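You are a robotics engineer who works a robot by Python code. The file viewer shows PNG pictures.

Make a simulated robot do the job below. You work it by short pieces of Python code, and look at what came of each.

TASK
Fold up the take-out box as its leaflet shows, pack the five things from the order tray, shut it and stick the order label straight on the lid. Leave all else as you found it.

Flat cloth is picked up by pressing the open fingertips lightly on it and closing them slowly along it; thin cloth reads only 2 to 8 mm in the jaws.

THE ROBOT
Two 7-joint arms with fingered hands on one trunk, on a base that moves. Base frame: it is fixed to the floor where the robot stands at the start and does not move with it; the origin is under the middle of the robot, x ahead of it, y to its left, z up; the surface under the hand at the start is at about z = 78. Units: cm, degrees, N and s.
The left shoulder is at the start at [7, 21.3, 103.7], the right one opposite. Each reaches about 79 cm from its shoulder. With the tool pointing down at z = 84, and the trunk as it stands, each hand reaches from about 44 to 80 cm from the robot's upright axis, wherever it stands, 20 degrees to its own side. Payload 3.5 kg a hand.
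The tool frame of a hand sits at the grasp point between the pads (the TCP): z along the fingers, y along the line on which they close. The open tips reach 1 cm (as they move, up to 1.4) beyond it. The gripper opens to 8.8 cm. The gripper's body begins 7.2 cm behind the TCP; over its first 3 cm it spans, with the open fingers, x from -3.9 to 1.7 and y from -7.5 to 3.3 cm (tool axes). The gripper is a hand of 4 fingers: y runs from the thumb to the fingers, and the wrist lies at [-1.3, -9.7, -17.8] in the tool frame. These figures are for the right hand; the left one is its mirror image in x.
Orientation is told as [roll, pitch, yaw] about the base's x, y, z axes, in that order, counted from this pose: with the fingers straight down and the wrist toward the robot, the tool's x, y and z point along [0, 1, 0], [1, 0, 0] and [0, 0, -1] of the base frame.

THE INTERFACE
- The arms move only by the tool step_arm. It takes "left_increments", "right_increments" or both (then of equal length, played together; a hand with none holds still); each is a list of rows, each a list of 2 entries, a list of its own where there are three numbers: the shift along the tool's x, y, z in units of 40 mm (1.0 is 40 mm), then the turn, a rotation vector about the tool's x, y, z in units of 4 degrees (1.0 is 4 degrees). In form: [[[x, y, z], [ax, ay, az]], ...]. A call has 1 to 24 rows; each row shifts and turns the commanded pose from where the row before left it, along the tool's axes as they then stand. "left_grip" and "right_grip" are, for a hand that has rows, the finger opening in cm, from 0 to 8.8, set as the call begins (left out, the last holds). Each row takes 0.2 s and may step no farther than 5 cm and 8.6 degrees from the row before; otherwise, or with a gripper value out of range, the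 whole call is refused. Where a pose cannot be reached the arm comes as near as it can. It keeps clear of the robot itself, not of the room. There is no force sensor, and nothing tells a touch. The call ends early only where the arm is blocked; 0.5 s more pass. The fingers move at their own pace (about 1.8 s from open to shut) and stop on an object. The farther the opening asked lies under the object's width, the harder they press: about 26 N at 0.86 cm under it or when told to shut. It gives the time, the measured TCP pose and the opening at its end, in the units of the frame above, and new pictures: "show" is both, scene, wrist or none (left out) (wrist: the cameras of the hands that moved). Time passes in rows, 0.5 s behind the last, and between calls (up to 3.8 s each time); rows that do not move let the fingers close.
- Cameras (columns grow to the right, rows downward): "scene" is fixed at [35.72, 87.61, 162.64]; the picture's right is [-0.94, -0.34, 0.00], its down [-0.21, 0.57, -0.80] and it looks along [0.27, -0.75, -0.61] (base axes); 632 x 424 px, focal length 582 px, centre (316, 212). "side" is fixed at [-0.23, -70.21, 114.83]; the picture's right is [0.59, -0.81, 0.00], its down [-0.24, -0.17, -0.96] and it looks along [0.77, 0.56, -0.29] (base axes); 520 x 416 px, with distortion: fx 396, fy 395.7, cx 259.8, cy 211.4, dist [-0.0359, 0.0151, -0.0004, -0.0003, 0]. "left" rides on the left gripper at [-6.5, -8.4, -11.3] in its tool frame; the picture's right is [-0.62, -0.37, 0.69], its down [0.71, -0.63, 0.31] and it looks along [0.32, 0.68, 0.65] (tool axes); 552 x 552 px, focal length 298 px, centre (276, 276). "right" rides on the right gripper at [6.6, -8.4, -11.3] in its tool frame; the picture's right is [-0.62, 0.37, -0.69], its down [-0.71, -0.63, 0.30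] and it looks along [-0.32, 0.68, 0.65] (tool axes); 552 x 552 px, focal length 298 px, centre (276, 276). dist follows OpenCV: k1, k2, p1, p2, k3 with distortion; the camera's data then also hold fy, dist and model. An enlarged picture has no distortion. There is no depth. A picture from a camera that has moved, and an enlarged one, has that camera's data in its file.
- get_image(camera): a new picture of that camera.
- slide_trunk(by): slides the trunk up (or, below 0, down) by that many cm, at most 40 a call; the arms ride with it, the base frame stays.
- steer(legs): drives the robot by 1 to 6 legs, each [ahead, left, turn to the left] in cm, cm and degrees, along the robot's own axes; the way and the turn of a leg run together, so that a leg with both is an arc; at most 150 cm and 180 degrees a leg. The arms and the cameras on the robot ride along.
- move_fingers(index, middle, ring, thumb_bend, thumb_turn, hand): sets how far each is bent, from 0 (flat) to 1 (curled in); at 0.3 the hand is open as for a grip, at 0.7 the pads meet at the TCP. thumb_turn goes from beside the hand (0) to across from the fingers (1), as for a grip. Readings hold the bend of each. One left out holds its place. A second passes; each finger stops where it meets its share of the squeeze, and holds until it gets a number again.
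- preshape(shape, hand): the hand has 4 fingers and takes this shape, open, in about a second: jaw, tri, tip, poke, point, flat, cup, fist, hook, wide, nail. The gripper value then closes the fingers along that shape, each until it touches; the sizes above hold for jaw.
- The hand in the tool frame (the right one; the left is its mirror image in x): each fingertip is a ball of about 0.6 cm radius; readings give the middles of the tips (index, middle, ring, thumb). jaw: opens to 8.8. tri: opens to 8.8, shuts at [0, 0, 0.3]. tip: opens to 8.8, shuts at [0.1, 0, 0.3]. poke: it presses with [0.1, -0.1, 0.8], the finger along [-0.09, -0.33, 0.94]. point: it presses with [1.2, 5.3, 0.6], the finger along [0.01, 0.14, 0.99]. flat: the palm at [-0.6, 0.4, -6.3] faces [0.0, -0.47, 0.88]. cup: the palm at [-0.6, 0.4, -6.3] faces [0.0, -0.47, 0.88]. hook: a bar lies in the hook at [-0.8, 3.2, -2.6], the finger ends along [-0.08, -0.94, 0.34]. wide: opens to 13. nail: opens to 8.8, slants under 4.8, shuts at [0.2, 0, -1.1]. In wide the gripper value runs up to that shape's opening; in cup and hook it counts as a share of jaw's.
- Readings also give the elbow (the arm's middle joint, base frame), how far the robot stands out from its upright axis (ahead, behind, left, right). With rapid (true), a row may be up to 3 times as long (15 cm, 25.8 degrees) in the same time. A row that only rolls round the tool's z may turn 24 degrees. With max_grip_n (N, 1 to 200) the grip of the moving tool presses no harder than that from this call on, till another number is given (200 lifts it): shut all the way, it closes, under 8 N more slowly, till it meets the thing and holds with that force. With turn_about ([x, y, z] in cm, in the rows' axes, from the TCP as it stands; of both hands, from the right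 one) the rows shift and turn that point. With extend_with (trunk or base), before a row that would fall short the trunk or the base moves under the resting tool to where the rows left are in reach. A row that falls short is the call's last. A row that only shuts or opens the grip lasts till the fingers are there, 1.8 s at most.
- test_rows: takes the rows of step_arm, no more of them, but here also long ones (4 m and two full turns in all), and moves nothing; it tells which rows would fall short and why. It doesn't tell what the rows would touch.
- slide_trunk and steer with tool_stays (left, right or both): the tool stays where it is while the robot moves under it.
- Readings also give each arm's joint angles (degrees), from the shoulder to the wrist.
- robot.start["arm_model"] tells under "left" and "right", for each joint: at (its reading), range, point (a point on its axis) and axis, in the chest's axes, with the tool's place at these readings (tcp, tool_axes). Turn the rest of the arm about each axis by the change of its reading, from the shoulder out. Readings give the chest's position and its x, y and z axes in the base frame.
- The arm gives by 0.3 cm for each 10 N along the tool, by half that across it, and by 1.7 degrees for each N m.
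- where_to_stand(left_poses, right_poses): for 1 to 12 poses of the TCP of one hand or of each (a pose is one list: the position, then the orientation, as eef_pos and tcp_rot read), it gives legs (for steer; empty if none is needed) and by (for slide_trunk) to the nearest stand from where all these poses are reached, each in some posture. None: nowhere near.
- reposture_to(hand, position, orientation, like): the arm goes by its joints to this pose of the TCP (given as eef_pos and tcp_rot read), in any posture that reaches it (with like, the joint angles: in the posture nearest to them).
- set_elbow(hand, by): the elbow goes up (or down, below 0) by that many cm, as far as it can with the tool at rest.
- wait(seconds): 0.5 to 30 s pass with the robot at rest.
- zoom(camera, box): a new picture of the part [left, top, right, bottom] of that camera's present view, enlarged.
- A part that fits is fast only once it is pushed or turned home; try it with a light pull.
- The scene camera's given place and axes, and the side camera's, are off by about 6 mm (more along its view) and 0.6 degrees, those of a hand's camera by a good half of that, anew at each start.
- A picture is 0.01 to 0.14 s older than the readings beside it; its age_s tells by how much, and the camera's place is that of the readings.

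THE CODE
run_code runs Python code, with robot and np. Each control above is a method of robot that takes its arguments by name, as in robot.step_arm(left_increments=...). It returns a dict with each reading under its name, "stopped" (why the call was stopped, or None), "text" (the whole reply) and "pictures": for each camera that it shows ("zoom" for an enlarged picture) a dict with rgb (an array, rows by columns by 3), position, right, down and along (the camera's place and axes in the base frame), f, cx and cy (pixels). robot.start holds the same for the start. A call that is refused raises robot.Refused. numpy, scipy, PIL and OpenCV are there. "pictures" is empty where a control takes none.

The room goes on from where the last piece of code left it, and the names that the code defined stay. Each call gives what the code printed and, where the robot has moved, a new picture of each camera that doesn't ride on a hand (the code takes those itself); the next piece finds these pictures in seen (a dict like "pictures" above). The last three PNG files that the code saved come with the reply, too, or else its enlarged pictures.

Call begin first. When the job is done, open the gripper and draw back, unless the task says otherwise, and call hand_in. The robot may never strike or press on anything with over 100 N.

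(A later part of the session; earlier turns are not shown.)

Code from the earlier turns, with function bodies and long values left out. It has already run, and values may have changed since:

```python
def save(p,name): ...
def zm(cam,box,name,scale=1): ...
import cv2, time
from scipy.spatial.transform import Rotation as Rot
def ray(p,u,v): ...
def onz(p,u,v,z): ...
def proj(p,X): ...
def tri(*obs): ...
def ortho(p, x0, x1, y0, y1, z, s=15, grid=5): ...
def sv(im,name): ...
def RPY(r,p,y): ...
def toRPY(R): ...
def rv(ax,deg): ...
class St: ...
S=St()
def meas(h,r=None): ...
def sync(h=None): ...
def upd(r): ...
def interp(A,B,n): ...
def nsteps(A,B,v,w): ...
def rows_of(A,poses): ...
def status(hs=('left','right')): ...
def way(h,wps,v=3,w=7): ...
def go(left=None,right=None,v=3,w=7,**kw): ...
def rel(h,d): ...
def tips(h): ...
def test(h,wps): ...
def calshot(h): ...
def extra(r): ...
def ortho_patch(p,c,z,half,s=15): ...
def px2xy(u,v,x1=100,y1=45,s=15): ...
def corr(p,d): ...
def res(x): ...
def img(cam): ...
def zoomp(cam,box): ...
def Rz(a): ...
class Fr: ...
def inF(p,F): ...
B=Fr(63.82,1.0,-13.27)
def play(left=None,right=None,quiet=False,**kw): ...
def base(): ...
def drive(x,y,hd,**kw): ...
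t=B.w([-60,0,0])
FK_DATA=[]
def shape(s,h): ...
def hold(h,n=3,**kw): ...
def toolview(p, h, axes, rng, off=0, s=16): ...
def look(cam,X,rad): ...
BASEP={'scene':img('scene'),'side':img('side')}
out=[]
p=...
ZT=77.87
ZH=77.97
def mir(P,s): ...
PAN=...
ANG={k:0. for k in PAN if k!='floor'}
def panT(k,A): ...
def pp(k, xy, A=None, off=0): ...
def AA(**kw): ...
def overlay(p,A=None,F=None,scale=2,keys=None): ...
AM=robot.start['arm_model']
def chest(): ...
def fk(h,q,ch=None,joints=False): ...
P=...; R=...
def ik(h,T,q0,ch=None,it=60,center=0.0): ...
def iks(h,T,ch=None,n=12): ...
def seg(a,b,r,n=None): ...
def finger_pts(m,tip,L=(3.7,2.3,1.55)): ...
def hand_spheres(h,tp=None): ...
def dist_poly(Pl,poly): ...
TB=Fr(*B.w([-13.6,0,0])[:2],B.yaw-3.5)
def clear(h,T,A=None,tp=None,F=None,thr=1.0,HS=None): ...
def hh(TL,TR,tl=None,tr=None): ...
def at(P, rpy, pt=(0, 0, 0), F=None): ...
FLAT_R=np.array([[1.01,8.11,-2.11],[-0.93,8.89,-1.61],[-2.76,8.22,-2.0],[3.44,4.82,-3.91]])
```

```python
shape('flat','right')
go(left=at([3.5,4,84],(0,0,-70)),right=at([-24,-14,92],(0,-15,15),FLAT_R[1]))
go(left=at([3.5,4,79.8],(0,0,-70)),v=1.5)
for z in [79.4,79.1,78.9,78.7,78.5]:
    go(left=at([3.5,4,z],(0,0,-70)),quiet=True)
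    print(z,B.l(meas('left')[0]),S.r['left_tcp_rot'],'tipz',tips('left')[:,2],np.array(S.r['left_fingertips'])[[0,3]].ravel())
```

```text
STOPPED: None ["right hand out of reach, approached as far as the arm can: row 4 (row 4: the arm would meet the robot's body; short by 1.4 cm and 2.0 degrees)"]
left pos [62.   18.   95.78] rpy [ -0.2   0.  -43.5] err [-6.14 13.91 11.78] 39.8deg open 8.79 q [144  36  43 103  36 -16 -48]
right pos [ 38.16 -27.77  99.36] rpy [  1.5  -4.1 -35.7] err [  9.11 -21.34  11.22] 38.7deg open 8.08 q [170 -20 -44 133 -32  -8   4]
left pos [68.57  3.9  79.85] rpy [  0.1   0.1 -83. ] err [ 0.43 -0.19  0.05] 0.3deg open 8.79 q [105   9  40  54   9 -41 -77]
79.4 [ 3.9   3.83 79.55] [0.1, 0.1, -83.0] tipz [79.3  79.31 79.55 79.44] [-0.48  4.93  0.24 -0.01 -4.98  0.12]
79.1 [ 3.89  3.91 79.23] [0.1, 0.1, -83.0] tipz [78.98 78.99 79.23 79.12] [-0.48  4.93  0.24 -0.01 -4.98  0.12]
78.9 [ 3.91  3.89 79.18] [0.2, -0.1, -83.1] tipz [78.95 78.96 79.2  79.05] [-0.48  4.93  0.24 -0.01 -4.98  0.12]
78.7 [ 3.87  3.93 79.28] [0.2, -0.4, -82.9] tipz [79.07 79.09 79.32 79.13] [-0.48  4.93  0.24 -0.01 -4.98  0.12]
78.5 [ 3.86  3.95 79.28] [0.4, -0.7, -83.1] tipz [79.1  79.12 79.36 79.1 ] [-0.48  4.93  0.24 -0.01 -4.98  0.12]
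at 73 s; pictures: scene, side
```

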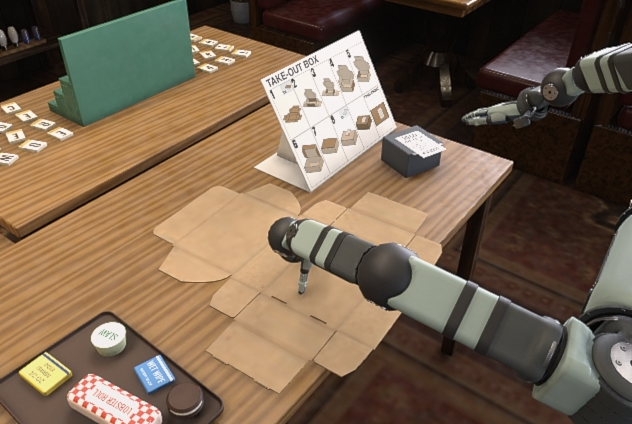

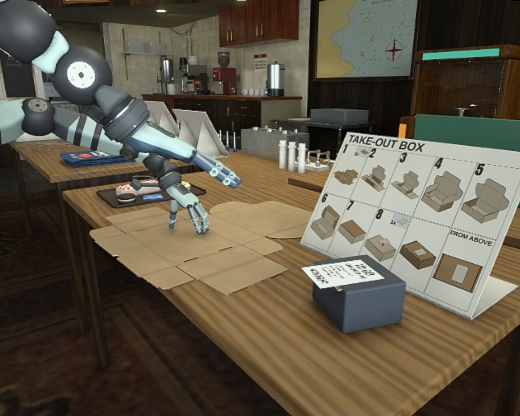

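```python
ZT=78.05; ZH=78.15
class Halt(Exception): pass
_play=play
def play(left=None,right=None,quiet=False,soft=False,**kw):
    ok=_play(left,right,quiet,**kw)
    if not ok and not soft: raise Halt('move stopped')
    return ok
def fine(h,T=None,tol=0.15):
    T=T or S.cmd[h]
    for i in range(2):
        if np.linalg.norm(meas(h)[0]-T[0])<tol: break
        sync(h); go(**{h:T},quiet=True)
go(left=at([3.5,4,78.85],(0,0,-70)))
def tipon(k,xy,A,r=0.7): return pp(k,xy,A,off=-r)
FR=(0,-15,40)
wps=[at([-20,-14,92],FR,FLAT_R[1]),at([-20.5,-8,82],FR,FLAT_R[1]),at([-20.5,-8,76.3],FR,FLAT_R[1]),at([-15.9,-6,76.3],FR,FLAT_R[1])]
for th in [0,20,45,70,90,120,140]:
    A=AA(front=th); T=at(tipon('front',(-15.9,-6),A),FR,FLAT_R[1]); wps.append(T); print(th,clear('right',T,A,FLAT_R,thr=0.5),clear('left',S.cmd['left'],A,thr=1),hh(S.cmd['left'],T,None,FLAT_R))
print(clear('right',wps[3],None,FLAT_R))
test('right',wps);
```

```text
left pos [68.46  3.9  79.27] rpy [  0.2  -0.5 -83.1] err [ 0.32 -0.19  0.42] 0.6deg open 8.78 q [104   9  40  54   8 -40 -78]
0 {('index', 'front'): 0.02, ('index_tip', 'front'): -0.03, ('middle', 'front'): -0.75, ('middle_tip', 'front'): 0.0, ('ring', 'front'): -0.63, ('ring_tip', 'front'): -0.2} {('index', 'floor'): 0.25, ('index_tip', 'floor'): -0.24, ('middle', 'floor'): 0.08, ('middle_tip', 'floor'): -0.39, ('ring', 'floor'): 0.48, ('ring_tip', 'floor'): -0.0, ('thumb', 'floor'): 0.33, ('thumb_tip', 'floor'): -0.12, ('index', 'table'): 0.45, ('index_tip', 'table'): -0.04, ('middle', 'table'): 0.28, ('middle_tip', 'table'): -0.19, ('ring', 'table'): 0.68, ('ring_tip', 'table'): 0.2, ('thumb', 'table'): 0.53, ('thumb_tip', 'table'): 0.08} 20.1
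20 {('index', 'front'): 0.43, ('middle', 'front'): -0.33, ('middle_tip', 'front'): 0.0, ('ring', 'front'): -0.71, ('ring_tip', 'front'): -0.4} {('index', 'floor'): 0.25, ('index_tip', 'floor'): -0.24, ('middle', 'floor'): 0.08, ('middle_tip', 'floor'): -0.39, ('ring', 'floor'): 0.48, ('ring_tip', 'floor'): -0.0, ('thumb', 'floor'): 0.33, ('thumb_tip', 'floor'): -0.12, ('index', 'table'): 0.45, ('index_tip', 'table'): -0.04, ('middle', 'table'): 0.28, ('middle_tip', 'table'): -0.19, ('ring', 'table'): 0.68, ('ring_tip', 'table'): 0.2, ('thumb', 'table'): 0.53, ('thumb_tip', 'table'): 0.08} 19.1
45 {('middle', 'front'): 0.08, ('middle_tip', 'front'): 0.0, ('ring', 'front'): -0.69, ('ring_tip', 'front'): -0.57} {('index', 'floor'): 0.25, ('index_tip', 'floor'): -0.24, ('middle', 'floor'): 0.08, ('middle_tip', 'floor'): -0.39, ('ring', 'floor'): 0.48, ('ring_tip', 'floor'): -0.0, ('thumb', 'floor'): 0.33, ('thumb_tip', 'floor'): -0.12, ('index', 'table'): 0.45, ('index_tip', 'table'): -0.04, ('middle', 'table'): 0.28, ('middle_tip', 'table'): -0.19, ('ring', 'table'): 0.68, ('ring_tip', 'table'): 0.2, ('thumb', 'table'): 0.53, ('thumb_tip', 'table'): 0.08} 17.3
70 {('middle', 'front'): 0.25, ('middle_tip', 'front'): 0.0, ('ring', 'front'): -0.55, ('ring_tip', 'front'): -0.64} {('index', 'floor'): 0.25, ('index_tip', 'floor'): -0.24, ('middle', 'floor'): 0.08, ('middle_tip', 'floor'): -0.39, ('ring', 'floor'): 0.48, ('ring_tip', 'floor'): -0.0, ('thumb', 'floor'): 0.33, ('thumb_tip', 'floor'): -0.12, ('index', 'table'): 0.45, ('index_tip', 'table'): -0.04, ('middle', 'table'): 0.28, ('middle_tip', 'table'): -0.19, ('ring', 'table'): 0.68, ('ring_tip', 'table'): 0.2, ('thumb', 'table'): 0.53, ('thumb_tip', 'table'): 0.08} 15.6
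90 {('middle', 'front'): 0.34, ('middle_tip', 'front'): 0.0, ('ring', 'front'): -0.36, ('ring_tip', 'front'): -0.6} {('index', 'floor'): 0.25, ('index_tip', 'floor'): -0.24, ('middle', 'floor'): 0.08, ('middle_tip', 'floor'): -0.39, ('ring', 'floor'): 0.48, ('ring_tip', 'floor'): -0.0, ('thumb', 'floor'): 0.33, ('thumb_tip', 'floor'): -0.12, ('index', 'table'): 0.45, ('index_tip', 'table'): -0.04, ('middle', 'table'): 0.28, ('middle_tip', 'table'): -0.19, ('ring', 'table'): 0.68, ('ring_tip', 'table'): 0.2, ('thumb', 'table'): 0.53, ('thumb_tip', 'table'): 0.08} 13.7
120 {('middle', 'front'): 0.4, ('middle_tip', 'front'): 0.0, ('ring', 'front'): -0.01, ('ring_tip', 'front'): -0.42} {('index', 'floor'): 0.25, ('index_tip', 'floor'): -0.24, ('middle', 'floor'): 0.08, ('middle_tip', 'floor'): -0.39, ('ring', 'floor'): 0.48, ('ring_tip', 'floor'): -0.0, ('thumb', 'floor'): 0.33, ('thumb_tip', 'floor'): -0.12, ('index', 'table'): 0.45, ('index_tip', 'table'): -0.04, ('middle', 'table'): 0.28, ('middle_tip', 'table'): -0.19, ('ring', 'table'): 0.68, ('ring_tip', 'table'): 0.2, ('thumb', 'table'): 0.53, ('thumb_tip', 'table'): 0.08} 10.8
140 {('middle', 'front'): 0.38, ('middle_tip', 'front'): 0.0, ('ring', 'front'): 0.23, ('ring_tip', 'front'): -0.23} {('index', 'floor'): 0.25, ('index_tip', 'floor'): -0.24, ('middle', 'floor'): 0.08, ('middle_tip', 'floor'): -0.39, ('ring', 'floor'): 0.48, ('ring_tip', 'floor'): -0.0, ('thumb', 'floor'): 0.33, ('thumb_tip', 'floor'): -0.12, ('index', 'table'): 0.45, ('index_tip', 'table'): -0.04, ('middle', 'table'): 0.28, ('middle_tip', 'table'): -0.19, ('ring', 'table'): 0.68, ('ring_tip', 'table'): 0.2, ('thumb', 'table'): 0.53, ('thumb_tip', 'table'): 0.08} 9.0
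{('index', 'front'): 0.41, ('index_tip', 'front'): 0.95, ('middle', 'front'): 0.11, ('ring', 'front'): -0.7, ('ring_tip', 'front'): 0.95, ('ring', 'table'): 0.85, ('ring_tip', 'table'): 0.61}
right hand would fall short: row 1, 2, 3, 4, 5, 6, 7, 8, 9, 10, 11 (row 1: the arm would meet the robot's body; short by 20.6 cm and 62.0 degrees; another posture of the arm reaches the last pose; with extend_with the robot looks for a place from which the rows are in reach)
right fingertips at the last pose, as now bent (base frame): [[56.7, -2.1, 83.4], [58.4, -3.4, 83.1], [58.3, -5.5, 83.0], [52.2, -1.7, 84.4]]
at 74 s; pictures: scene, side
```

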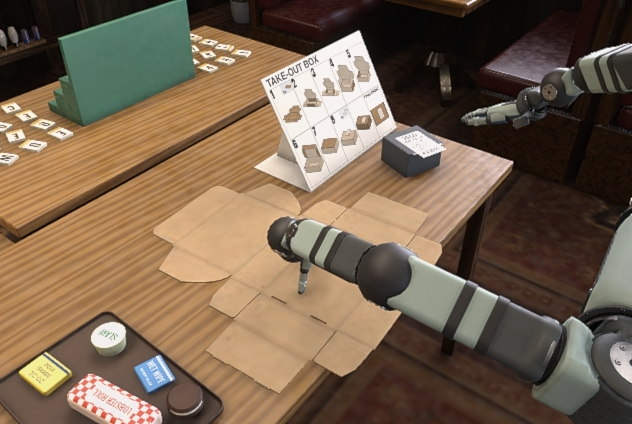

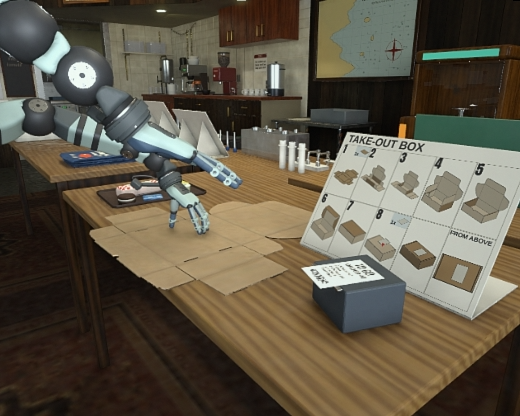

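```python
def touch(h,k,xy,A,rpy,pt,tp=None,side=-1,gap=0.0,F=None):
    # pose with tool point pt over panel point xy, backed off along the normal until the hand just touches panel k
    F=F or B; Sx=np.vstack(list(hand_spheres(h,tp).values())); R,t=panT(k,A)
    for off in np.arange(6,0.3,-0.05):
        T=at(pp(k,xy,A,off=side*off),rpy,pt,F); L=F.l(Sx[:,:3]@T[1].T+T[0])
        d=(dist_poly((L-t)@R,PAN[k][3])-Sx[:,3]-0.1).min()
        if d<=gap+0.03 and off<3.5: break
    return T
FR=(0,-20,30)
for T in [at([-20,-12,88],FR,FLAT_R[1]),at([-16,-6,75.5],FR,FLAT_R[1])]:
    for q,e in iks('right',T,n=12): print(np.round(q),B.l(e))
    print()
```

```text
[  82.   41.   26.  138.  -64.   52. -129.] [-30.45 -39.6   98.09]
[102. -15.  18. 138.  69.  92.  51.] [-24.71 -12.85 107.11]
[  86.   36.   20.  138.  -70.   52. -128.] [-28.75 -37.62  99.12]
[  57.   57.   63.  139.  -39.   50. -134.] [-38.66 -44.68  92.71]
[  83.   41.   25.  138.  -64.   52. -129.] [-30.31 -39.46  98.2 ]
[  85.   36.   20.  138.  -70.   52. -128.] [-28.93 -37.86  99.01]
[  85.   36.   20.  138.  -70.   52. -128.] [-28.86 -37.76  99.06]
[  85.   36.   20.  138.  -70.   52. -129.] [-28.95 -37.87  98.97]
[  56.   58.   64.  139.  -38.   50. -134.] [-38.88 -44.74  92.57]
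at 74 s; pictures: none, as the robot has not moved
```

```python
FR=(0,-25,55)
Tp=at([-22,-12,90],FR,FLAT_R[2])
sols=iks('right',Tp,n=14)
for q,e in sols: print(np.round(q),B.l(e))
def ikpath(h,wps,q0,ch=None):
    q=q0
    for T in wps:
        q,e=ik(h,T,q,ch,center=0.05); J=fk(h,q,ch,True)[2]; print(np.round(q),'e%.1f'%e,'elbow',np.round(B.l(J[3][0])),'wrist',np.round(B.l(J[5][0])))
arc=[touch('right','front',(-15.8,-3),AA(front=th),FR,FLAT_R[2],FLAT_R) for th in [0,15,30,45,60,75,90,120,140]]
for T,th in zip(arc,[0,15,30,45,60,75,90,120,140]): print(th,B.l(T[0]+T[1]@FLAT_R[2]),clear('right',T,AA(front=th),FLAT_R,thr=0.6),hh(S.cmd['left'],T,None,FLAT_R))
ikpath('right',[Tp,at([-22,-8,75],FR,FLAT_R[2])]+arc,sols[0][0])
```

```text
0 [-15.8  -3.   75.6] {('ring', 'front'): 0.01} 19.3
15 [-16.05  -3.    78.11] {('ring', 'front'): 0.01} 17.8
30 [-15.57  -3.    80.36] {('ring', 'front'): -0.01} 16.2
45 [-14.53  -3.    82.22] {('ring', 'front'): -0.02, ('ring_tip', 'front'): 0.3} 14.7
60 [-13.03  -3.    83.65] {('ring', 'front'): 0.01, ('ring_tip', 'front'): 0.0} 13.2
75 [-11.47  -3.    84.49] {('ring', 'front'): 0.13, ('ring_tip', 'front'): 0.0} 12.0
90 [-9.75 -3.   84.9 ] {('ring', 'front'): 0.22, ('ring_tip', 'front'): 0.0} 11.1
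120 [-6.28 -3.   84.35] {('ring', 'front'): 0.37, ('ring_tip', 'front'): 0.0} 9.3
140 [-4.33 -3.   83.03] {('ring', 'front'): 0.4, ('ring_tip', 'front'): 0.0} 7.8
Traceback (most recent call last):
  File "code16", line 12, in <module>
    ikpath('right',[Tp,at([-22,-8,75],FR,FLAT_R[2])]+arc,sols[0][0])
                                                         ~~~~^^^
IndexError: list index out of range
at 74 s; pictures: none, as the robot has not moved
```

```python
def fkb(h,Q,ch):
    m=AM[h]; n=len(Q); R=np.tile(np.eye(3),(n,1,1)); t=np.zeros((n,3)); C=[];Ax=[]
    for i in range(7):
        a=np.array(m['axis'][i]); a=a/np.linalg.norm(a); c=np.array(m['point'][i]); C.append(R@c+t); Ax.append(R@a)
        K=np.array([[0,-a[2],a[1]],[a[2],0,-a[0]],[-a[1],a[0],0]]); th=np.radians(Q[:,i]-m['at'][i])[:,None,None]
        Rl=np.eye(3)+np.sin(th)*K+(1-np.cos(th))*(K@K); t=t+np.einsum('nij,nj->ni',R,c-Rl@c); R=R@Rl
    cp,cR=ch
    return (R@np.array(m['tcp'])+t)@cR.T+cp, cR@R@np.array(m['tool_axes']).T, np.stack(C,1)@cR.T+cp, np.stack(Ax,1)@cR.T
def ikb(h,TP,TR,Q,ch=None,it=50,center=0.08,mar=4):
    ch=ch or chest(); rg=np.array(AM[h]['range'])+[mar,-mar]; rg[3]=[12,136]; mid=rg.mean(1); hw=(rg[:,1]-rg[:,0])/2; Q=np.array(Q,float)
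    for k in range(it+1):
        P,R,C,Ax=fkb(h,Q,ch); e=np.c_[TP-P,20*Rot.from_matrix(TR@R.transpose(0,2,1)).as_rotvec()]
        if k==it: break
        J=np.concatenate([np.cross(Ax,P[:,None]-C),20*Ax],2).transpose(0,2,1); free=np.ones_like(Q)
        for _ in range(2):
            Jf=J*free[:,None]; Ji=Jf.transpose(0,2,1)@np.linalg.inv(Jf@Jf.transpose(0,2,1)+1.0*np.eye(6))
            dq=(Ji@e[...,None])[...,0]
            if k<it-4: dq+=((np.eye(7)-Ji@Jf)@(-center*((Q-mid)/hw)**5*free)[...,None])[...,0]
            dq=np.degrees(dq); dq*=np.minimum(1,15/(np.abs(dq).max(1,keepdims=True)+1e-9))
            free[(Q+dq<rg[:,0])|(Q+dq>rg[:,1])]=0
        Q=np.clip(Q+dq,rg[:,0],rg[:,1])
    return Q,np.linalg.norm(e,axis=1),C
def chest_at(x,y,yaw=0,z=103.64,F=None):
    F=F or B; return (F.w([x+0.45,y,z]),Rz(F.yaw+yaw))
def survey(h,wps,ch=None,n=24,show=3,q0=None):
    rg=np.array(AM[h]['range']); rs=np.random.RandomState(0); Q=rg[:,0]+(rg[:,1]-rg[:,0])*rs.uniform(.1,.9,(n,7))
    if q0 is not None: Q=np.array([q0],float); n=1
    H=[];E=[];CC=[]
    for i,T in enumerate(wps):
        Q,e,C=ikb(h,np.tile(T[0],(n,1)),np.tile(T[1],(n,1,1)),Q,ch,it=60 if i==0 else 20,center=0.08 if i==0 else 0.03); H.append(Q);E.append(e);CC.append(C)
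    H=np.array(H);E=np.array(E);CC=np.array(CC); mid=rg.mean(1); hw=(rg[:,1]-rg[:,0])/2
    marg=(hw-np.abs(H-mid)).min(2).min(0); sc=E.max(0)*10-marg; out=[]
    for j in np.argsort(sc):
        if any(np.abs(H[0,j]-o).max()<25 for o in out): continue
        out.append(H[0,j])
        if show: print('err %.1f marg %.0f'%(E[:,j].max(),marg[j]),np.round(H[0,j]).astype(int),np.round(H[-1,j]).astype(int),'elbow',np.round(B.l(CC[0,j,3])),np.round(B.l(CC[-1,j,3])), '' if E[:,j].max()<0.5 else np.round(E[:,j],1))
        if len(out)>=max(show,1): break
    j=np.argsort(sc)[0]
    return H[:,j],E[:,j].max(),marg[j]
pre=[at([-14,-12,90],FR,FLAT_R[2]),at([-19.5,-7,83],FR,FLAT_R[2]),at([-19.5,-7,75.3],FR,FLAT_R[2])]
for z in (103.6,110,116):
    print(z); survey('right',pre+arc,chest_at(-60,0,0,z)); survey('left',[S.cmd['left']],chest_at(-60,0,0,z),show=1)
```

```text
103.6
err 2.3 marg 4 [136  17 -29 136 -71   2 -90] [118  23   9 113 -41  13 -78] elbow [-32. -31. 122.] [-27. -32. 114.] [0.  2.3 0.  0.  0.  0.  0.  0.  0.  0.  0.  0. ]
err 2.9 marg 9 [ 79  86  91 135  22  -3 -99] [  69   56   92  114   18    9 -104] elbow [-48. -50. 103.] [-35. -44.  97.] [0.5 2.9 0.  0.  0.  0.  0.  0.  0.  0.  0.  0. ]
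err 3.4 marg 10 [108  85  60 134  19  -4 -99] [112  39  28 114 -22   9 -86] elbow [-47. -50. 104.] [-30. -38. 110.] [1.  3.4 0.  0.  0.  0.  0.  0.  0.  0.  0.  0. ]
err 0.0 marg 33 [ 99  10  57  50  28 -38 -95] [ 99  10  57  50  28 -38 -95] elbow [-23.  24. 107.] [-23.  24. 107.] 
110
err 0.0 marg 10 [ 127   35  -15  131  -55    5 -100] [103  29  20 105 -37  12 -87] elbow [-32. -39. 122.] [-27. -35. 113.] 
err 0.0 marg 10 [ 131   58    1  132  -26    2 -104] [100  35  28 106 -29  10 -91] elbow [-39. -46. 118.] [-28. -37. 112.] 
err 0.0 marg 10 [ 115   78   33  132    0    1 -109] [ 95  41  38 106 -21   8 -95] elbow [-45. -50. 111.] [-29. -39. 110.] 
err 0.0 marg 31 [ 91   8  54  44  22 -37 -96] [ 91   8  54  44  22 -37 -96] elbow [-23.  23. 109.] [-23.  23. 109.] 
116
err 0.0 marg 21 [ 112   40   -5  123  -53    6 -105] [ 90  29  25  96 -38  10 -91] elbow [-31. -40. 122.] [-26. -35. 113.] 
err 0.0 marg 19 [ 107   64   19  125  -24    2 -113] [ 86  35  34  96 -30   7 -96] elbow [-39. -47. 118.] [-28. -37. 112.] 
err 0.0 marg 19 [  88   75   48  125   -8    1 -117] [  80   40   46   97  -22    5 -102] elbow [-43. -49. 114.] [-30. -39. 110.] 
err 0.0 marg 26 [ 82   3  46  32  12 -41 -91] [ 82   3  46  32  12 -41 -91] elbow [-24.  21. 110.] [-24.  21. 110.]
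at 74 s; pictures: none, as the robot has not moved
```

```python
def trunk(z,**kw):
    r=upd(robot.slide_trunk(by=float(z-S.r['chest position'][2]),**kw)); print('chest',S.r['chest position'],r['stopped'],extra(r)); sync()
def repost(h,T,like=None):
    a=dict(hand=h,position=[float(x) for x in T[0]],orientation=[float(x) for x in toRPY(T[1])])
    if like is not None: a['like']=[float(x) for x in like]
    r=upd(robot.reposture_to(**a)); S.cmd[h]=(np.array(T[0],float),T[1]); status([h])
    if r['stopped'] or extra(r): print(r['stopped'],extra(r)); sync(h); raise Halt('reposture')
go(left=at([3.5,4,82],(0,0,-70)))
trunk(112)
go(left=at([3,4,82],(0,0,-65))); fine('left')
go(left=at([3,4,78.85],(0,0,-65)),v=1)
repost('right',at([-14,-12,94],FR,FLAT_R[2]),[115,50,5,128,-35,2,-108])
test('right',pre+arc)
play(right=way('right',pre[:2])); fine('right')
play(right=way('right',pre[2:]+[arc[0]],v=1.5))
print(B.l(tips('right')))
sv(overlay(look('side',B.w([-8,0,80]),18)),'a.png'); sv(overlay(img('right')),'b.png'); sv(overlay(img('left')),'c.png')
```

```text
left pos [68.49  3.75 81.99] rpy [ -0.1   0.  -83. ] err [ 0.35 -0.34 -0.01] 0.3deg open 8.78 q [108   9  40  55   9 -42 -76]
chest [5.94, 14.5, 111.99] None []
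left pos [67.47  4.4  81.96] rpy [  0.2   0.2 -78.5] err [-0.19  0.2  -0.04] 0.4deg open 8.78 q [100  10  41  58   8 -30 -77]
left pos [67.73  4.15 79.12] rpy [  0.3  -0.3 -78.3] err [ 0.07 -0.05  0.27] 0.4deg open 8.76 q [ 94   8  40  52   6 -31 -78]
right pos [40.68 -9.79 88.64] rpy [  0.4 -25.1  41.8] err [ 0.01  0.01 -0.07] 0.4deg open 8.08 q [134  39 -14 134 -48   3 -99]
every row is in reach
right fingertips at the last pose, as now bent (base frame): [[56.3, 1.8, 83.1], [58.3, 1.0, 83.0], [58.8, -0.9, 82.7], [51.8, 1.0, 83.4]]
right pos [36.48 -3.82 77.86] rpy [  0.3 -25.1  41.7] err [ 0.01 -0.15  0.15] 0.3deg open 8.08 q [  96   40    4  130  -57   16 -121]
right pos [41.06 -0.43 70.21] rpy [ -0.2 -24.9  41.9] err [ 0.07  0.2  -0.1 ] 0.2deg open 8.08 q [  81   29   17  110  -55   21 -112]
[[-18.95  -0.67  75.51]
 [-16.78  -0.95  75.44]
 [-15.91  -2.91  75.1 ]
 [-23.13  -2.58  75.75]]
at 87 s; pictures: scene, side, a.png, b.png, c.png
```

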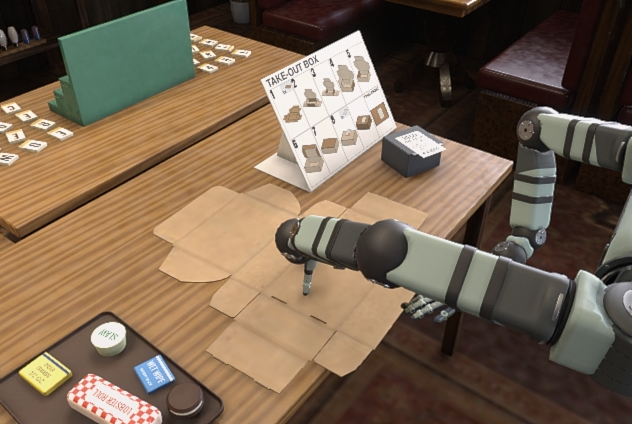

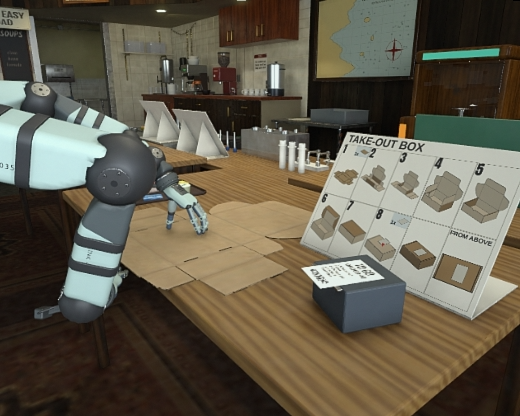

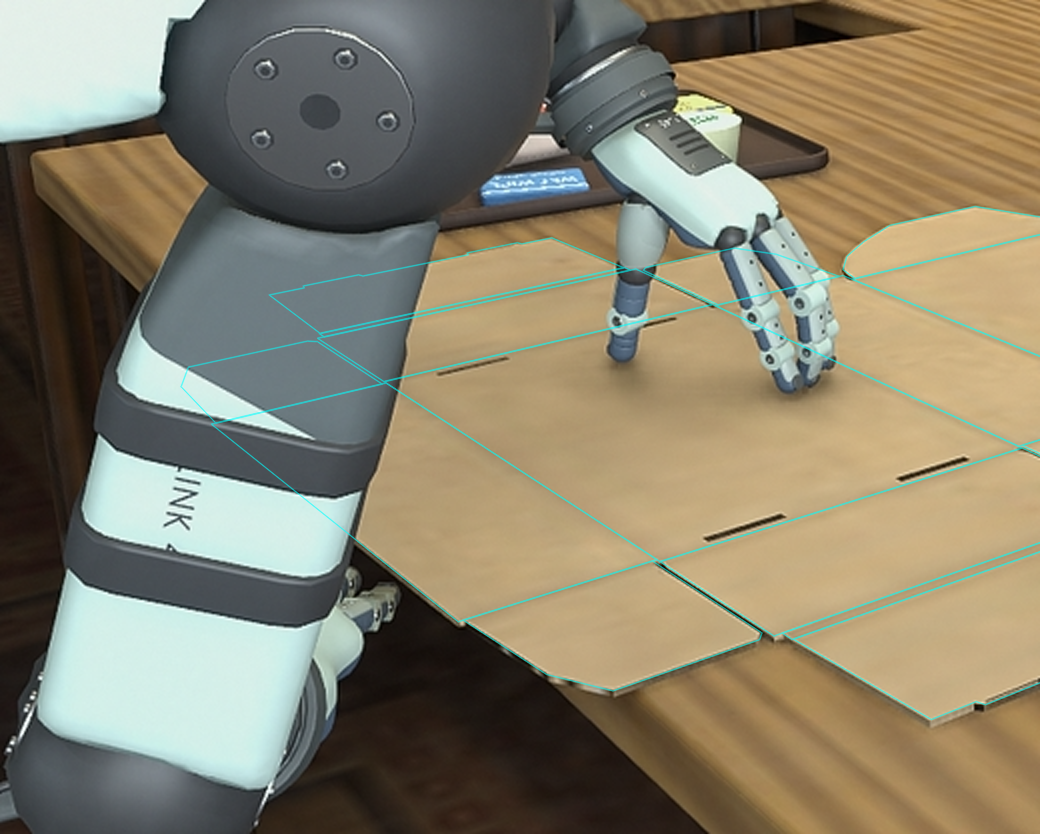

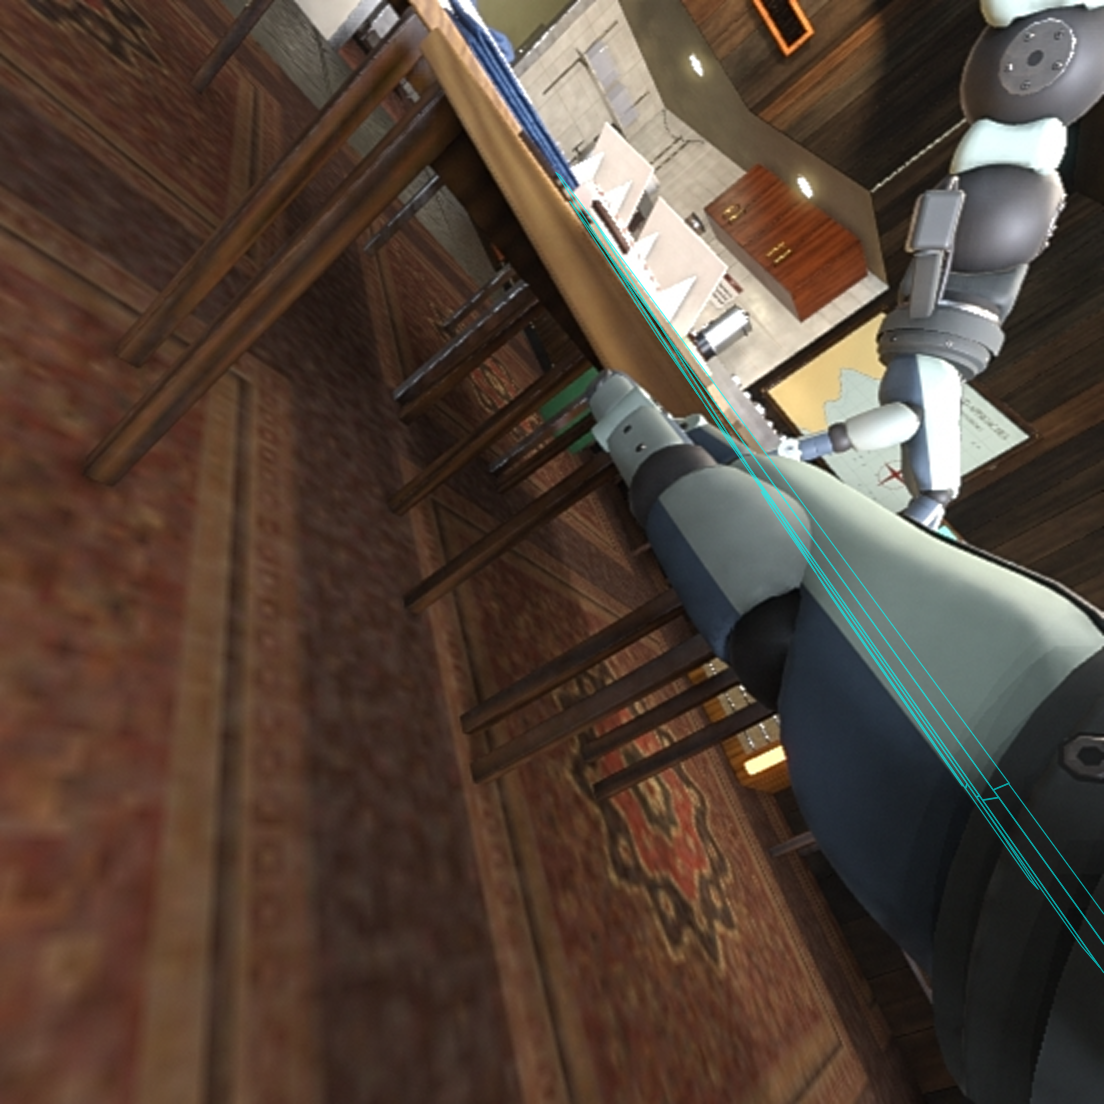

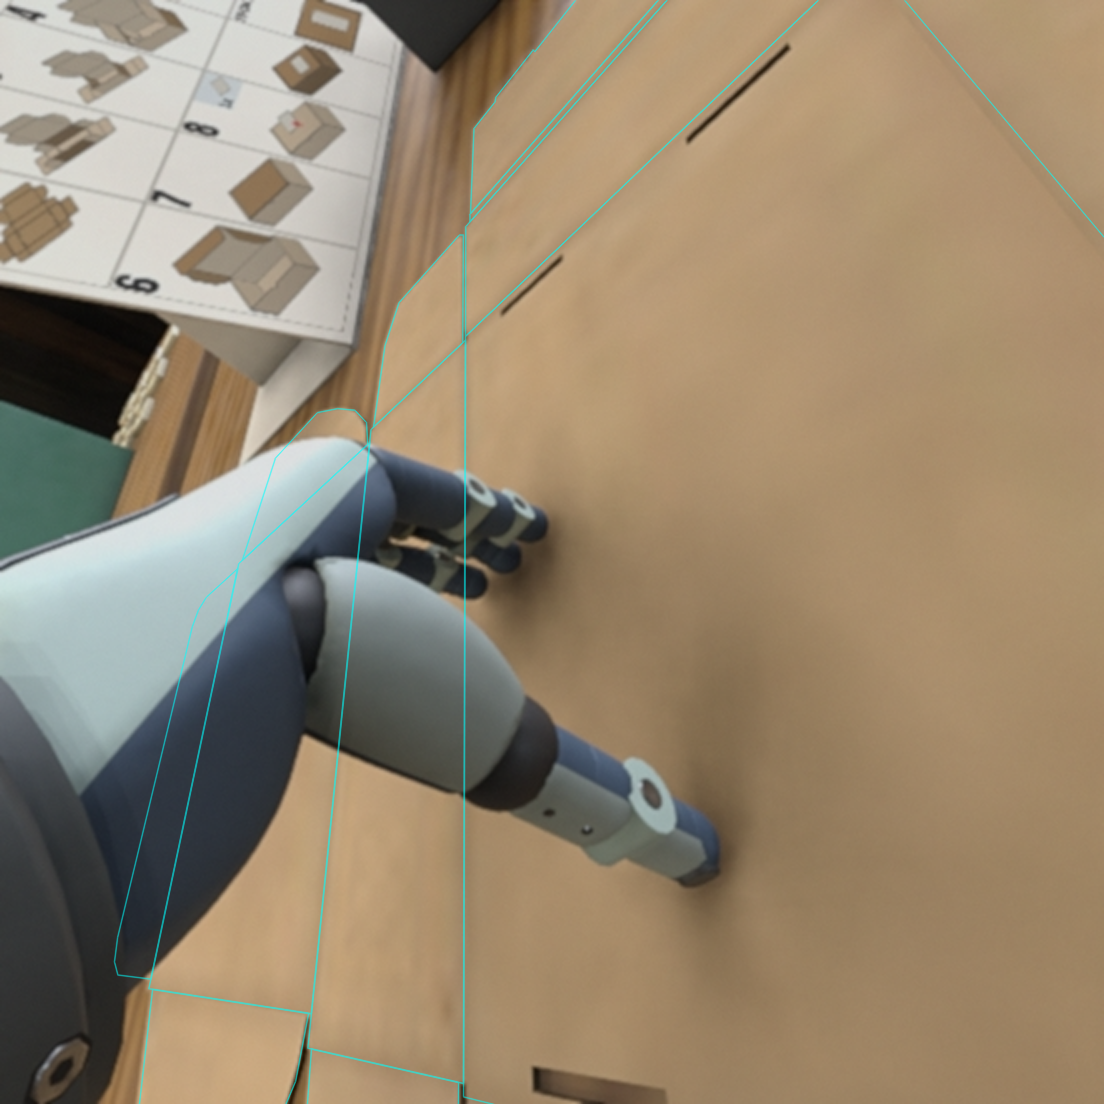

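```python
def farc(a0,a1,st=6):
    return [touch('right','front',(-15.6,-3),AA(front=th),FR,FLAT_R[2],FLAT_R) for th in np.linspace(a0,a1,int(abs(a1-a0)/st)+2)[1:]]
play(right=farc(0,45)); status(['left'])
def views(A=None,X=(0,0,82),rad=22,cams=('scene','side'),name='a.png',sc=1.2):
    ims=[]
    for c in cams:
        p=look(c,B.w(X),rad) if c in BASEP else img(c); S.__dict__['p_'+c]=p
        im=overlay(p,A,scale=sc) if A is not False else cv2.resize(p['rgb'],None,fx=sc,fy=sc,interpolation=cv2.INTER_CUBIC); ims.append(im)
    H=max(i.shape[0] for i in ims); sv(np.hstack([np.pad(i,((0,H-i.shape[0]),(0,0),(0,0))) for i in ims]),name)
views(AA(front=45),(-5,0,81),20)
```

```text
right pos [42.23 -0.8  76.63] rpy [ -0.4 -24.7  41.8] err [-0.13  0.15 -0.16] 0.5deg open 8.08 q [  95   32   14  121  -50   22 -108]
left pos [68.13  3.83 79.64] rpy [  0.5   0.2 -78. ] err [ 0.47 -0.37  0.79] 0.6deg open 8.76 q [ 95   8  40  52   7 -31 -77]
at 89 s; pictures: scene, side, a.png
```

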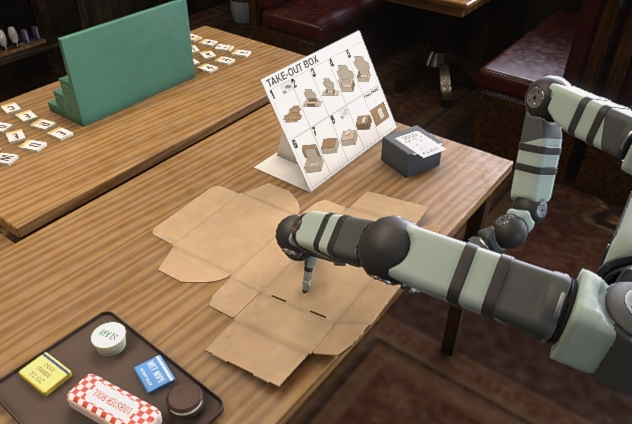

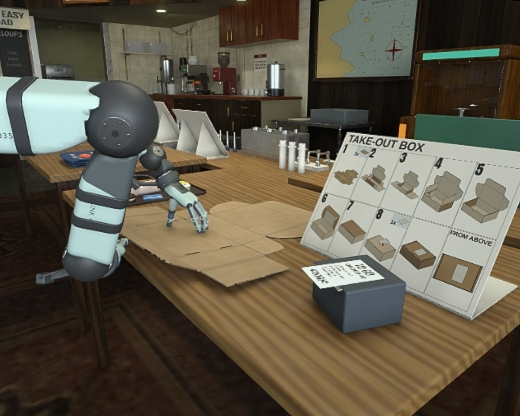

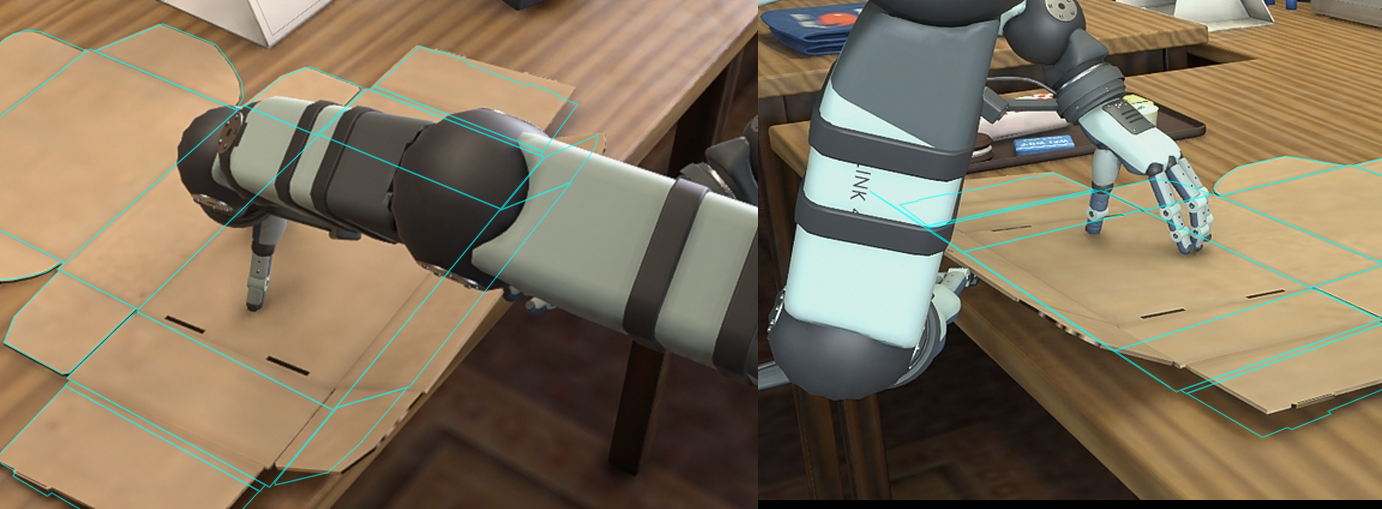

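```python
pa=look('side',B.w([-3,-18,80]),11); pa2=look('scene',B.w([-3,20,80]),13)
print(S.r['right_fingertips'],S.r['left_fingertips'])
play(right=farc(45,0)); go(right=at([-17,-3,74.5],FR,FLAT_R[2])); status(['left'])
pb=look('side',B.w([-3,-18,80]),11); pb2=look('scene',B.w([-3,20,80]),13)
sv(np.vstack([np.hstack([overlay(pa,scale=1.3),overlay(pb,scale=1.3)])]),'a.png')
sv(np.vstack([np.hstack([overlay(pa2,scale=1.1),overlay(pb2,scale=1.1)])]),'b.png')
```

```text
[[1.03, 8.15, -2.06], [-0.91, 9.03, -1.57], [-2.73, 8.29, -2.46], [3.36, 4.66, -3.96]] [[-0.48, 4.93, 0.24], [1.05, 5.05, 0.33], [2.3, 5.02, 0.0], [0.12, -5.11, 0.1]]
right pos [41.15 -0.53 69.93] rpy [ -0.2 -24.9  41.5] err [-0.03  0.15 -0.23] 0.4deg open 8.08 q [  80   29   16  110  -55   21 -111]
right pos [39.8  -0.25 69.04] rpy [ -0.3 -24.8  41.7] err [-0.02  0.1  -0.17] 0.4deg open 8.08 q [  78   29   16  110  -58   21 -114]
left pos [67.96  3.9  79.16] rpy [  0.3  -0.5 -78.2] err [ 0.3  -0.3   0.31] 0.6deg open 8.23 q [ 94   8  40  52   6 -30 -78]
at 92 s; pictures: scene, side, a.png, b.png
```

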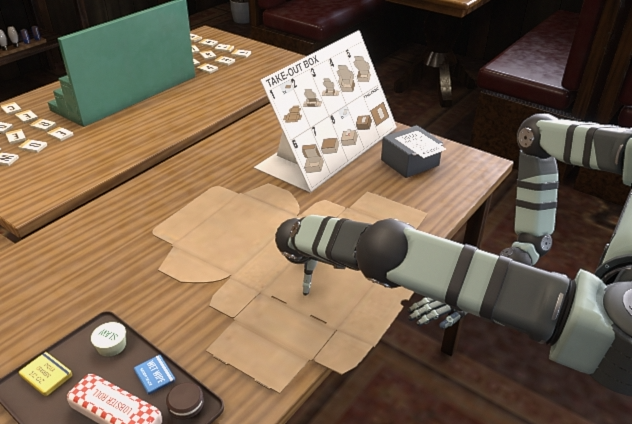

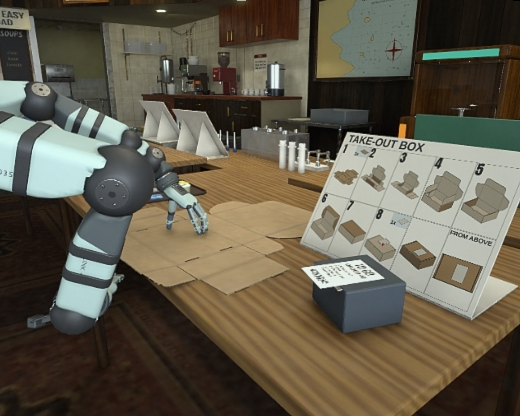

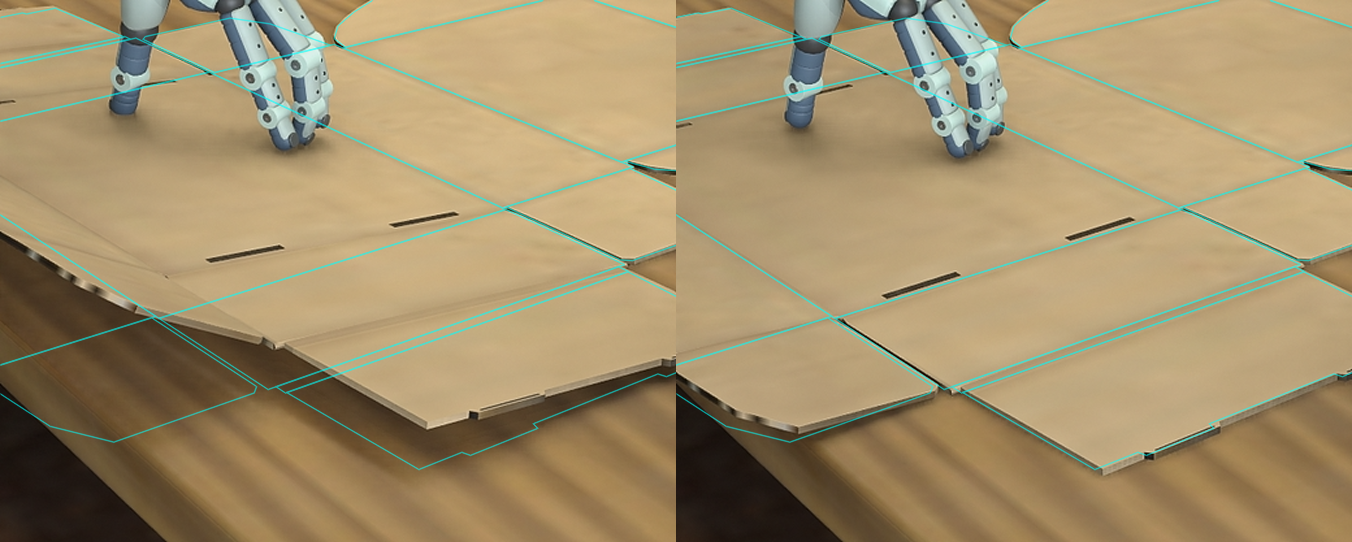

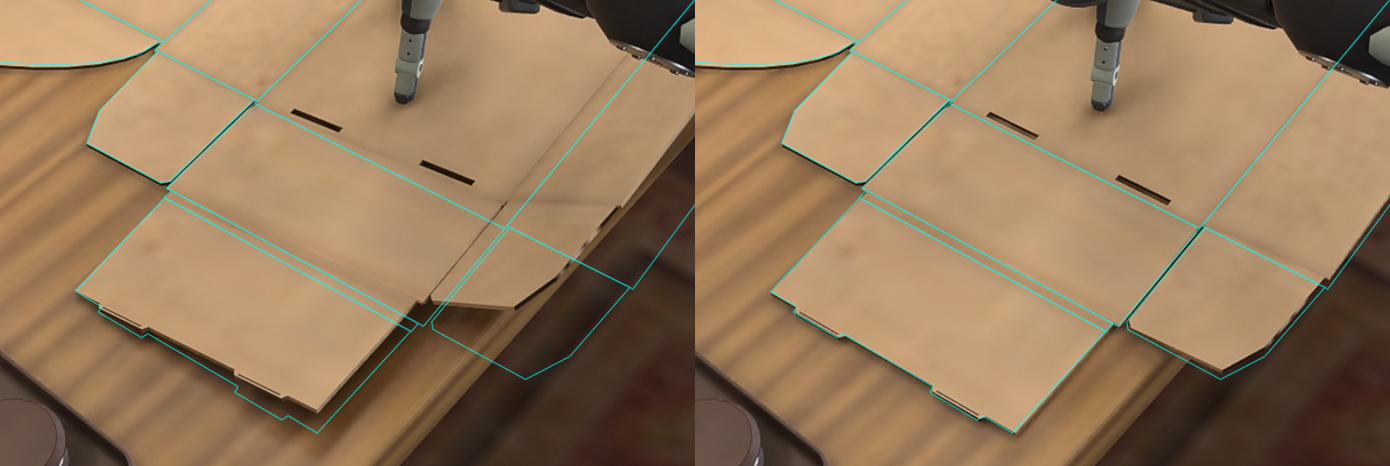

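```python
go(left=at([3,4,81],(0,0,-65)),left_grip=8.8); fine('left')
TL=at([-2.6,3,81],(0,0,-86)); go(left=TL); fine('left')
go(left=at([-2.6,3,78.75],(0,0,-86)),v=1)
for th in (90,115):
    T=touch('right','front',(-15.6,-3),AA(front=th),FR,FLAT_R[2],FLAT_R)
    print({k:v for k,v in clear('left',S.cmd['left'],AA(front=th),thr=2).items() if k[1] not in ('floor','table')},hh(S.cmd['left'],T))
go(right=at([-15.6,-3,75],FR,FLAT_R[2]))
play(right=farc(0,60)); status(['left']); print(S.r['right_fingertips'])
views(AA(front=60),(-5,0,81),20)
```

```text
left pos [67.71  4.27 81.36] rpy [  0.3  -0.2 -78. ] err [0.05 0.07 0.36] 0.5deg open 8.32 q [ 98   9  40  56   7 -30 -77]
left pos [61.93  4.46 80.95] rpy [  0.    0.  -99.5] err [-0.05 -0.06 -0.05] 0.2deg open 8.32 q [102  10  36  65   0 -38 -88]
left pos [61.92  4.4  79.15] rpy [  0.3  -0.8 -99.4] err [-0.06 -0.12  0.4 ] 0.9deg open 8.29 q [ 98  10  36  62  -1 -37 -89]
{} 5.9
{('palm', 'front'): 1.15, ('index', 'front'): 1.67, ('thumb', 'front'): 1.33} 3.2
right pos [41.08 -0.42 69.63] rpy [ -0.4 -24.7  41.7] err [-0.1   0.26 -0.08] 0.5deg open 8.08 q [  80   29   16  108  -55   21 -111]
right pos [43.56 -1.19 77.91] rpy [ -0.2 -24.5  41.8] err [-0.22  0.1  -0.28] 0.5deg open 8.08 q [  99   32   14  121  -47   22 -104]
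left pos [62.2   4.31 79.22] rpy [  0.5  -0.8 -99.3] err [ 0.22 -0.21  0.47] 0.9deg open 8.18 q [ 98  10  36  62  -2 -37 -89]
[[1.03, 8.15, -2.06], [-0.91, 9.03, -1.57], [-2.55, 8.21, -1.88], [3.36, 4.66, -3.96]]
at 99 s; pictures: scene, side, a.png
```

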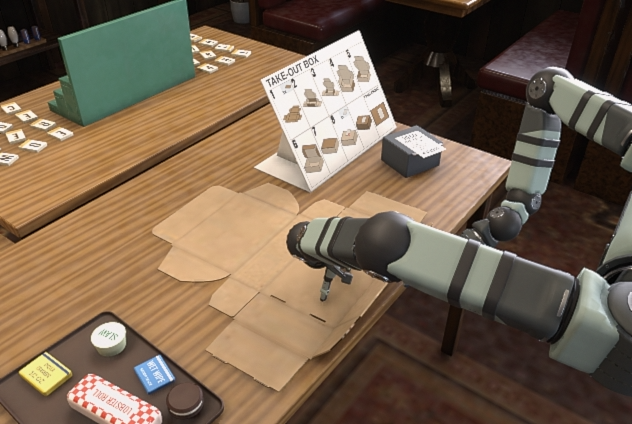

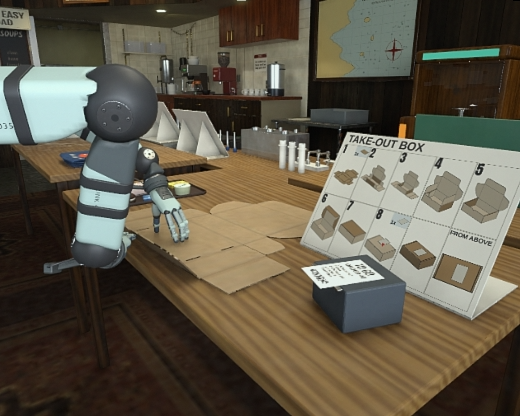

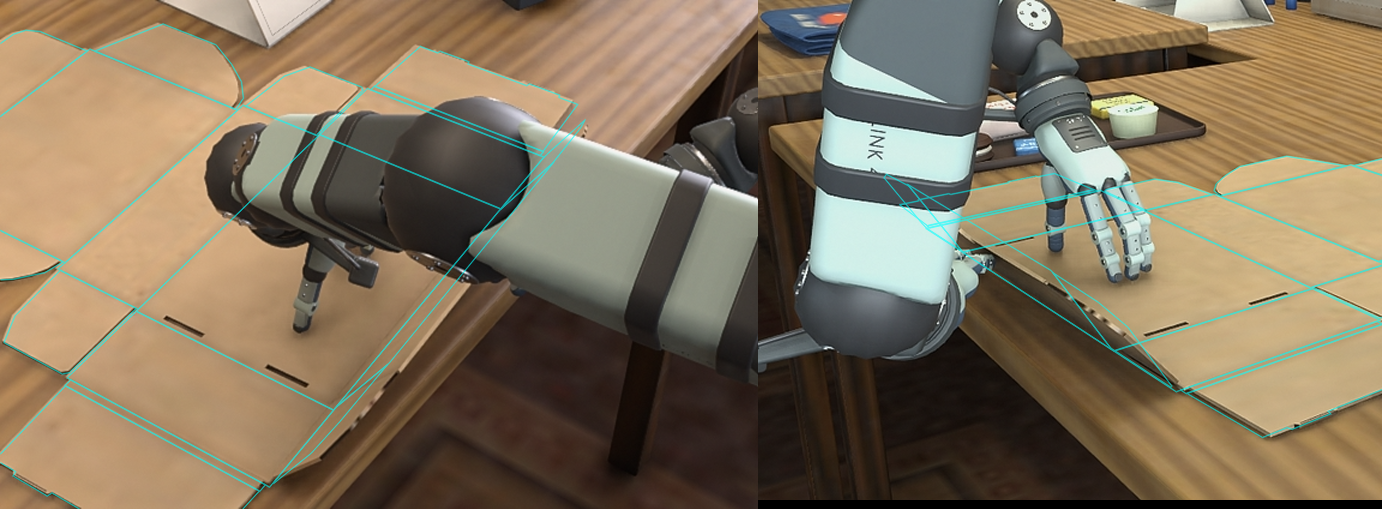

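```python
print(B.l(tips('right')))
views(AA(front=47),(-13,-3,83),7,cams=('side','right'),sc=1.4)
```

```text
[[-16.31  -0.81  83.16]
 [-14.14  -1.1   83.09]
 [-13.3   -2.76  83.03]
 [-20.49  -2.72  83.44]]
at 99 s; pictures: a.png
```

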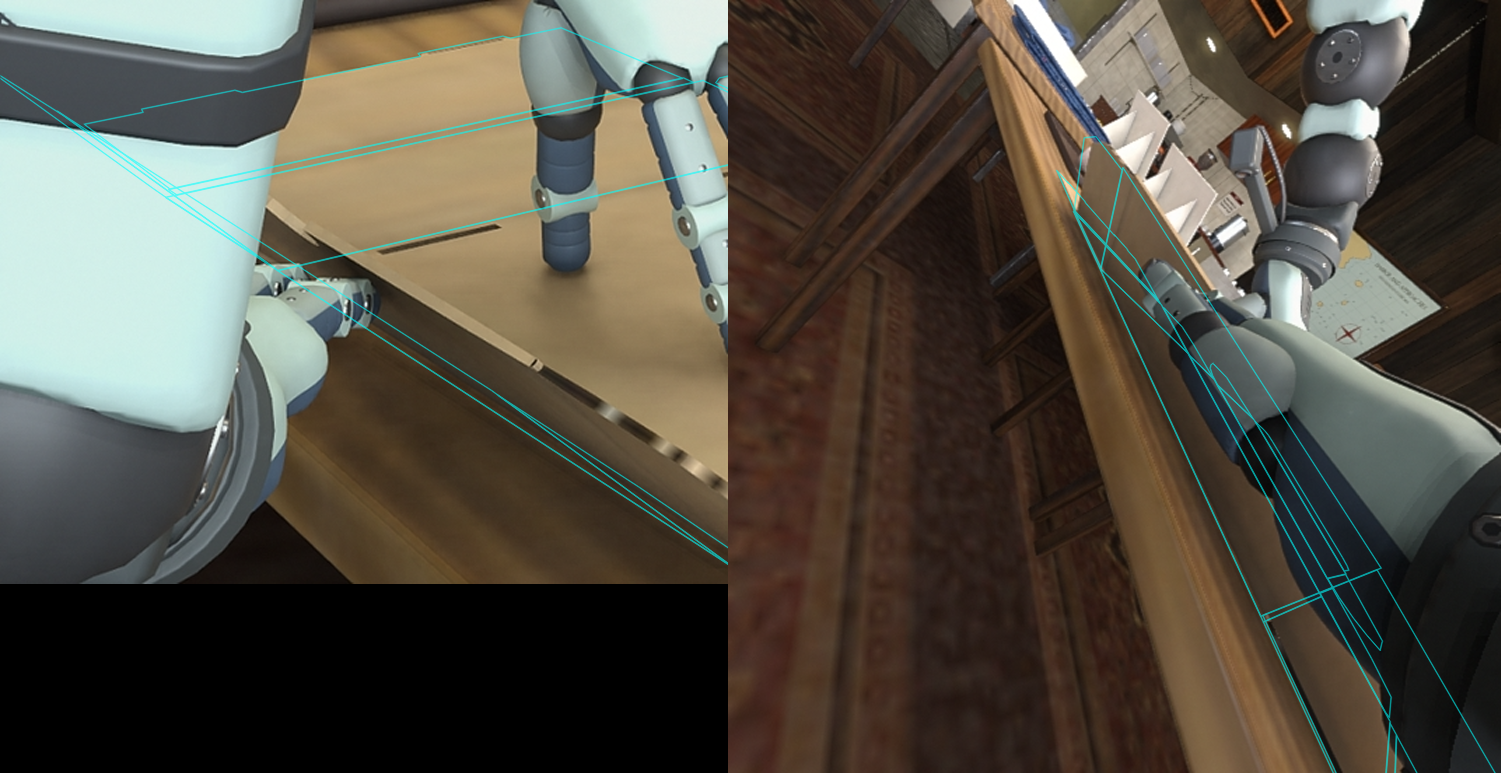

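```python
play(right=farc(60,115)); status(['left']); print(B.l(tips('right')))
views(AA(front=112),(-5,0,81),20)
play(right=farc(115,60)); 
views(AA(front=80),(-5,0,81),20,name='b.png')
```

```text
right pos [49.74 -2.33 79.28] rpy [ -0.5 -25.3  42.3] err [0.11 0.34 0.18] 0.7deg open 8.08 q [103  28  16 111 -41  16 -91]
left pos [62.1   4.13 79.08] rpy [  0.6  -0.9 -99.1] err [ 0.12 -0.39  0.33] 1.1deg open 8.17 q [ 98  10  36  62  -2 -37 -89]
[[-10.13  -0.53  84.62]
 [ -7.97  -0.8   84.57]
 [ -7.04  -2.58  84.76]
 [-14.31  -2.46  84.83]]
right pos [43.54 -1.13 77.97] rpy [ -0.4 -24.9  41.7] err [-0.24  0.16 -0.22] 0.4deg open 8.08 q [  99   31   14  121  -48   22 -105]
at 105 s; pictures: scene, side, a.png, b.png
```

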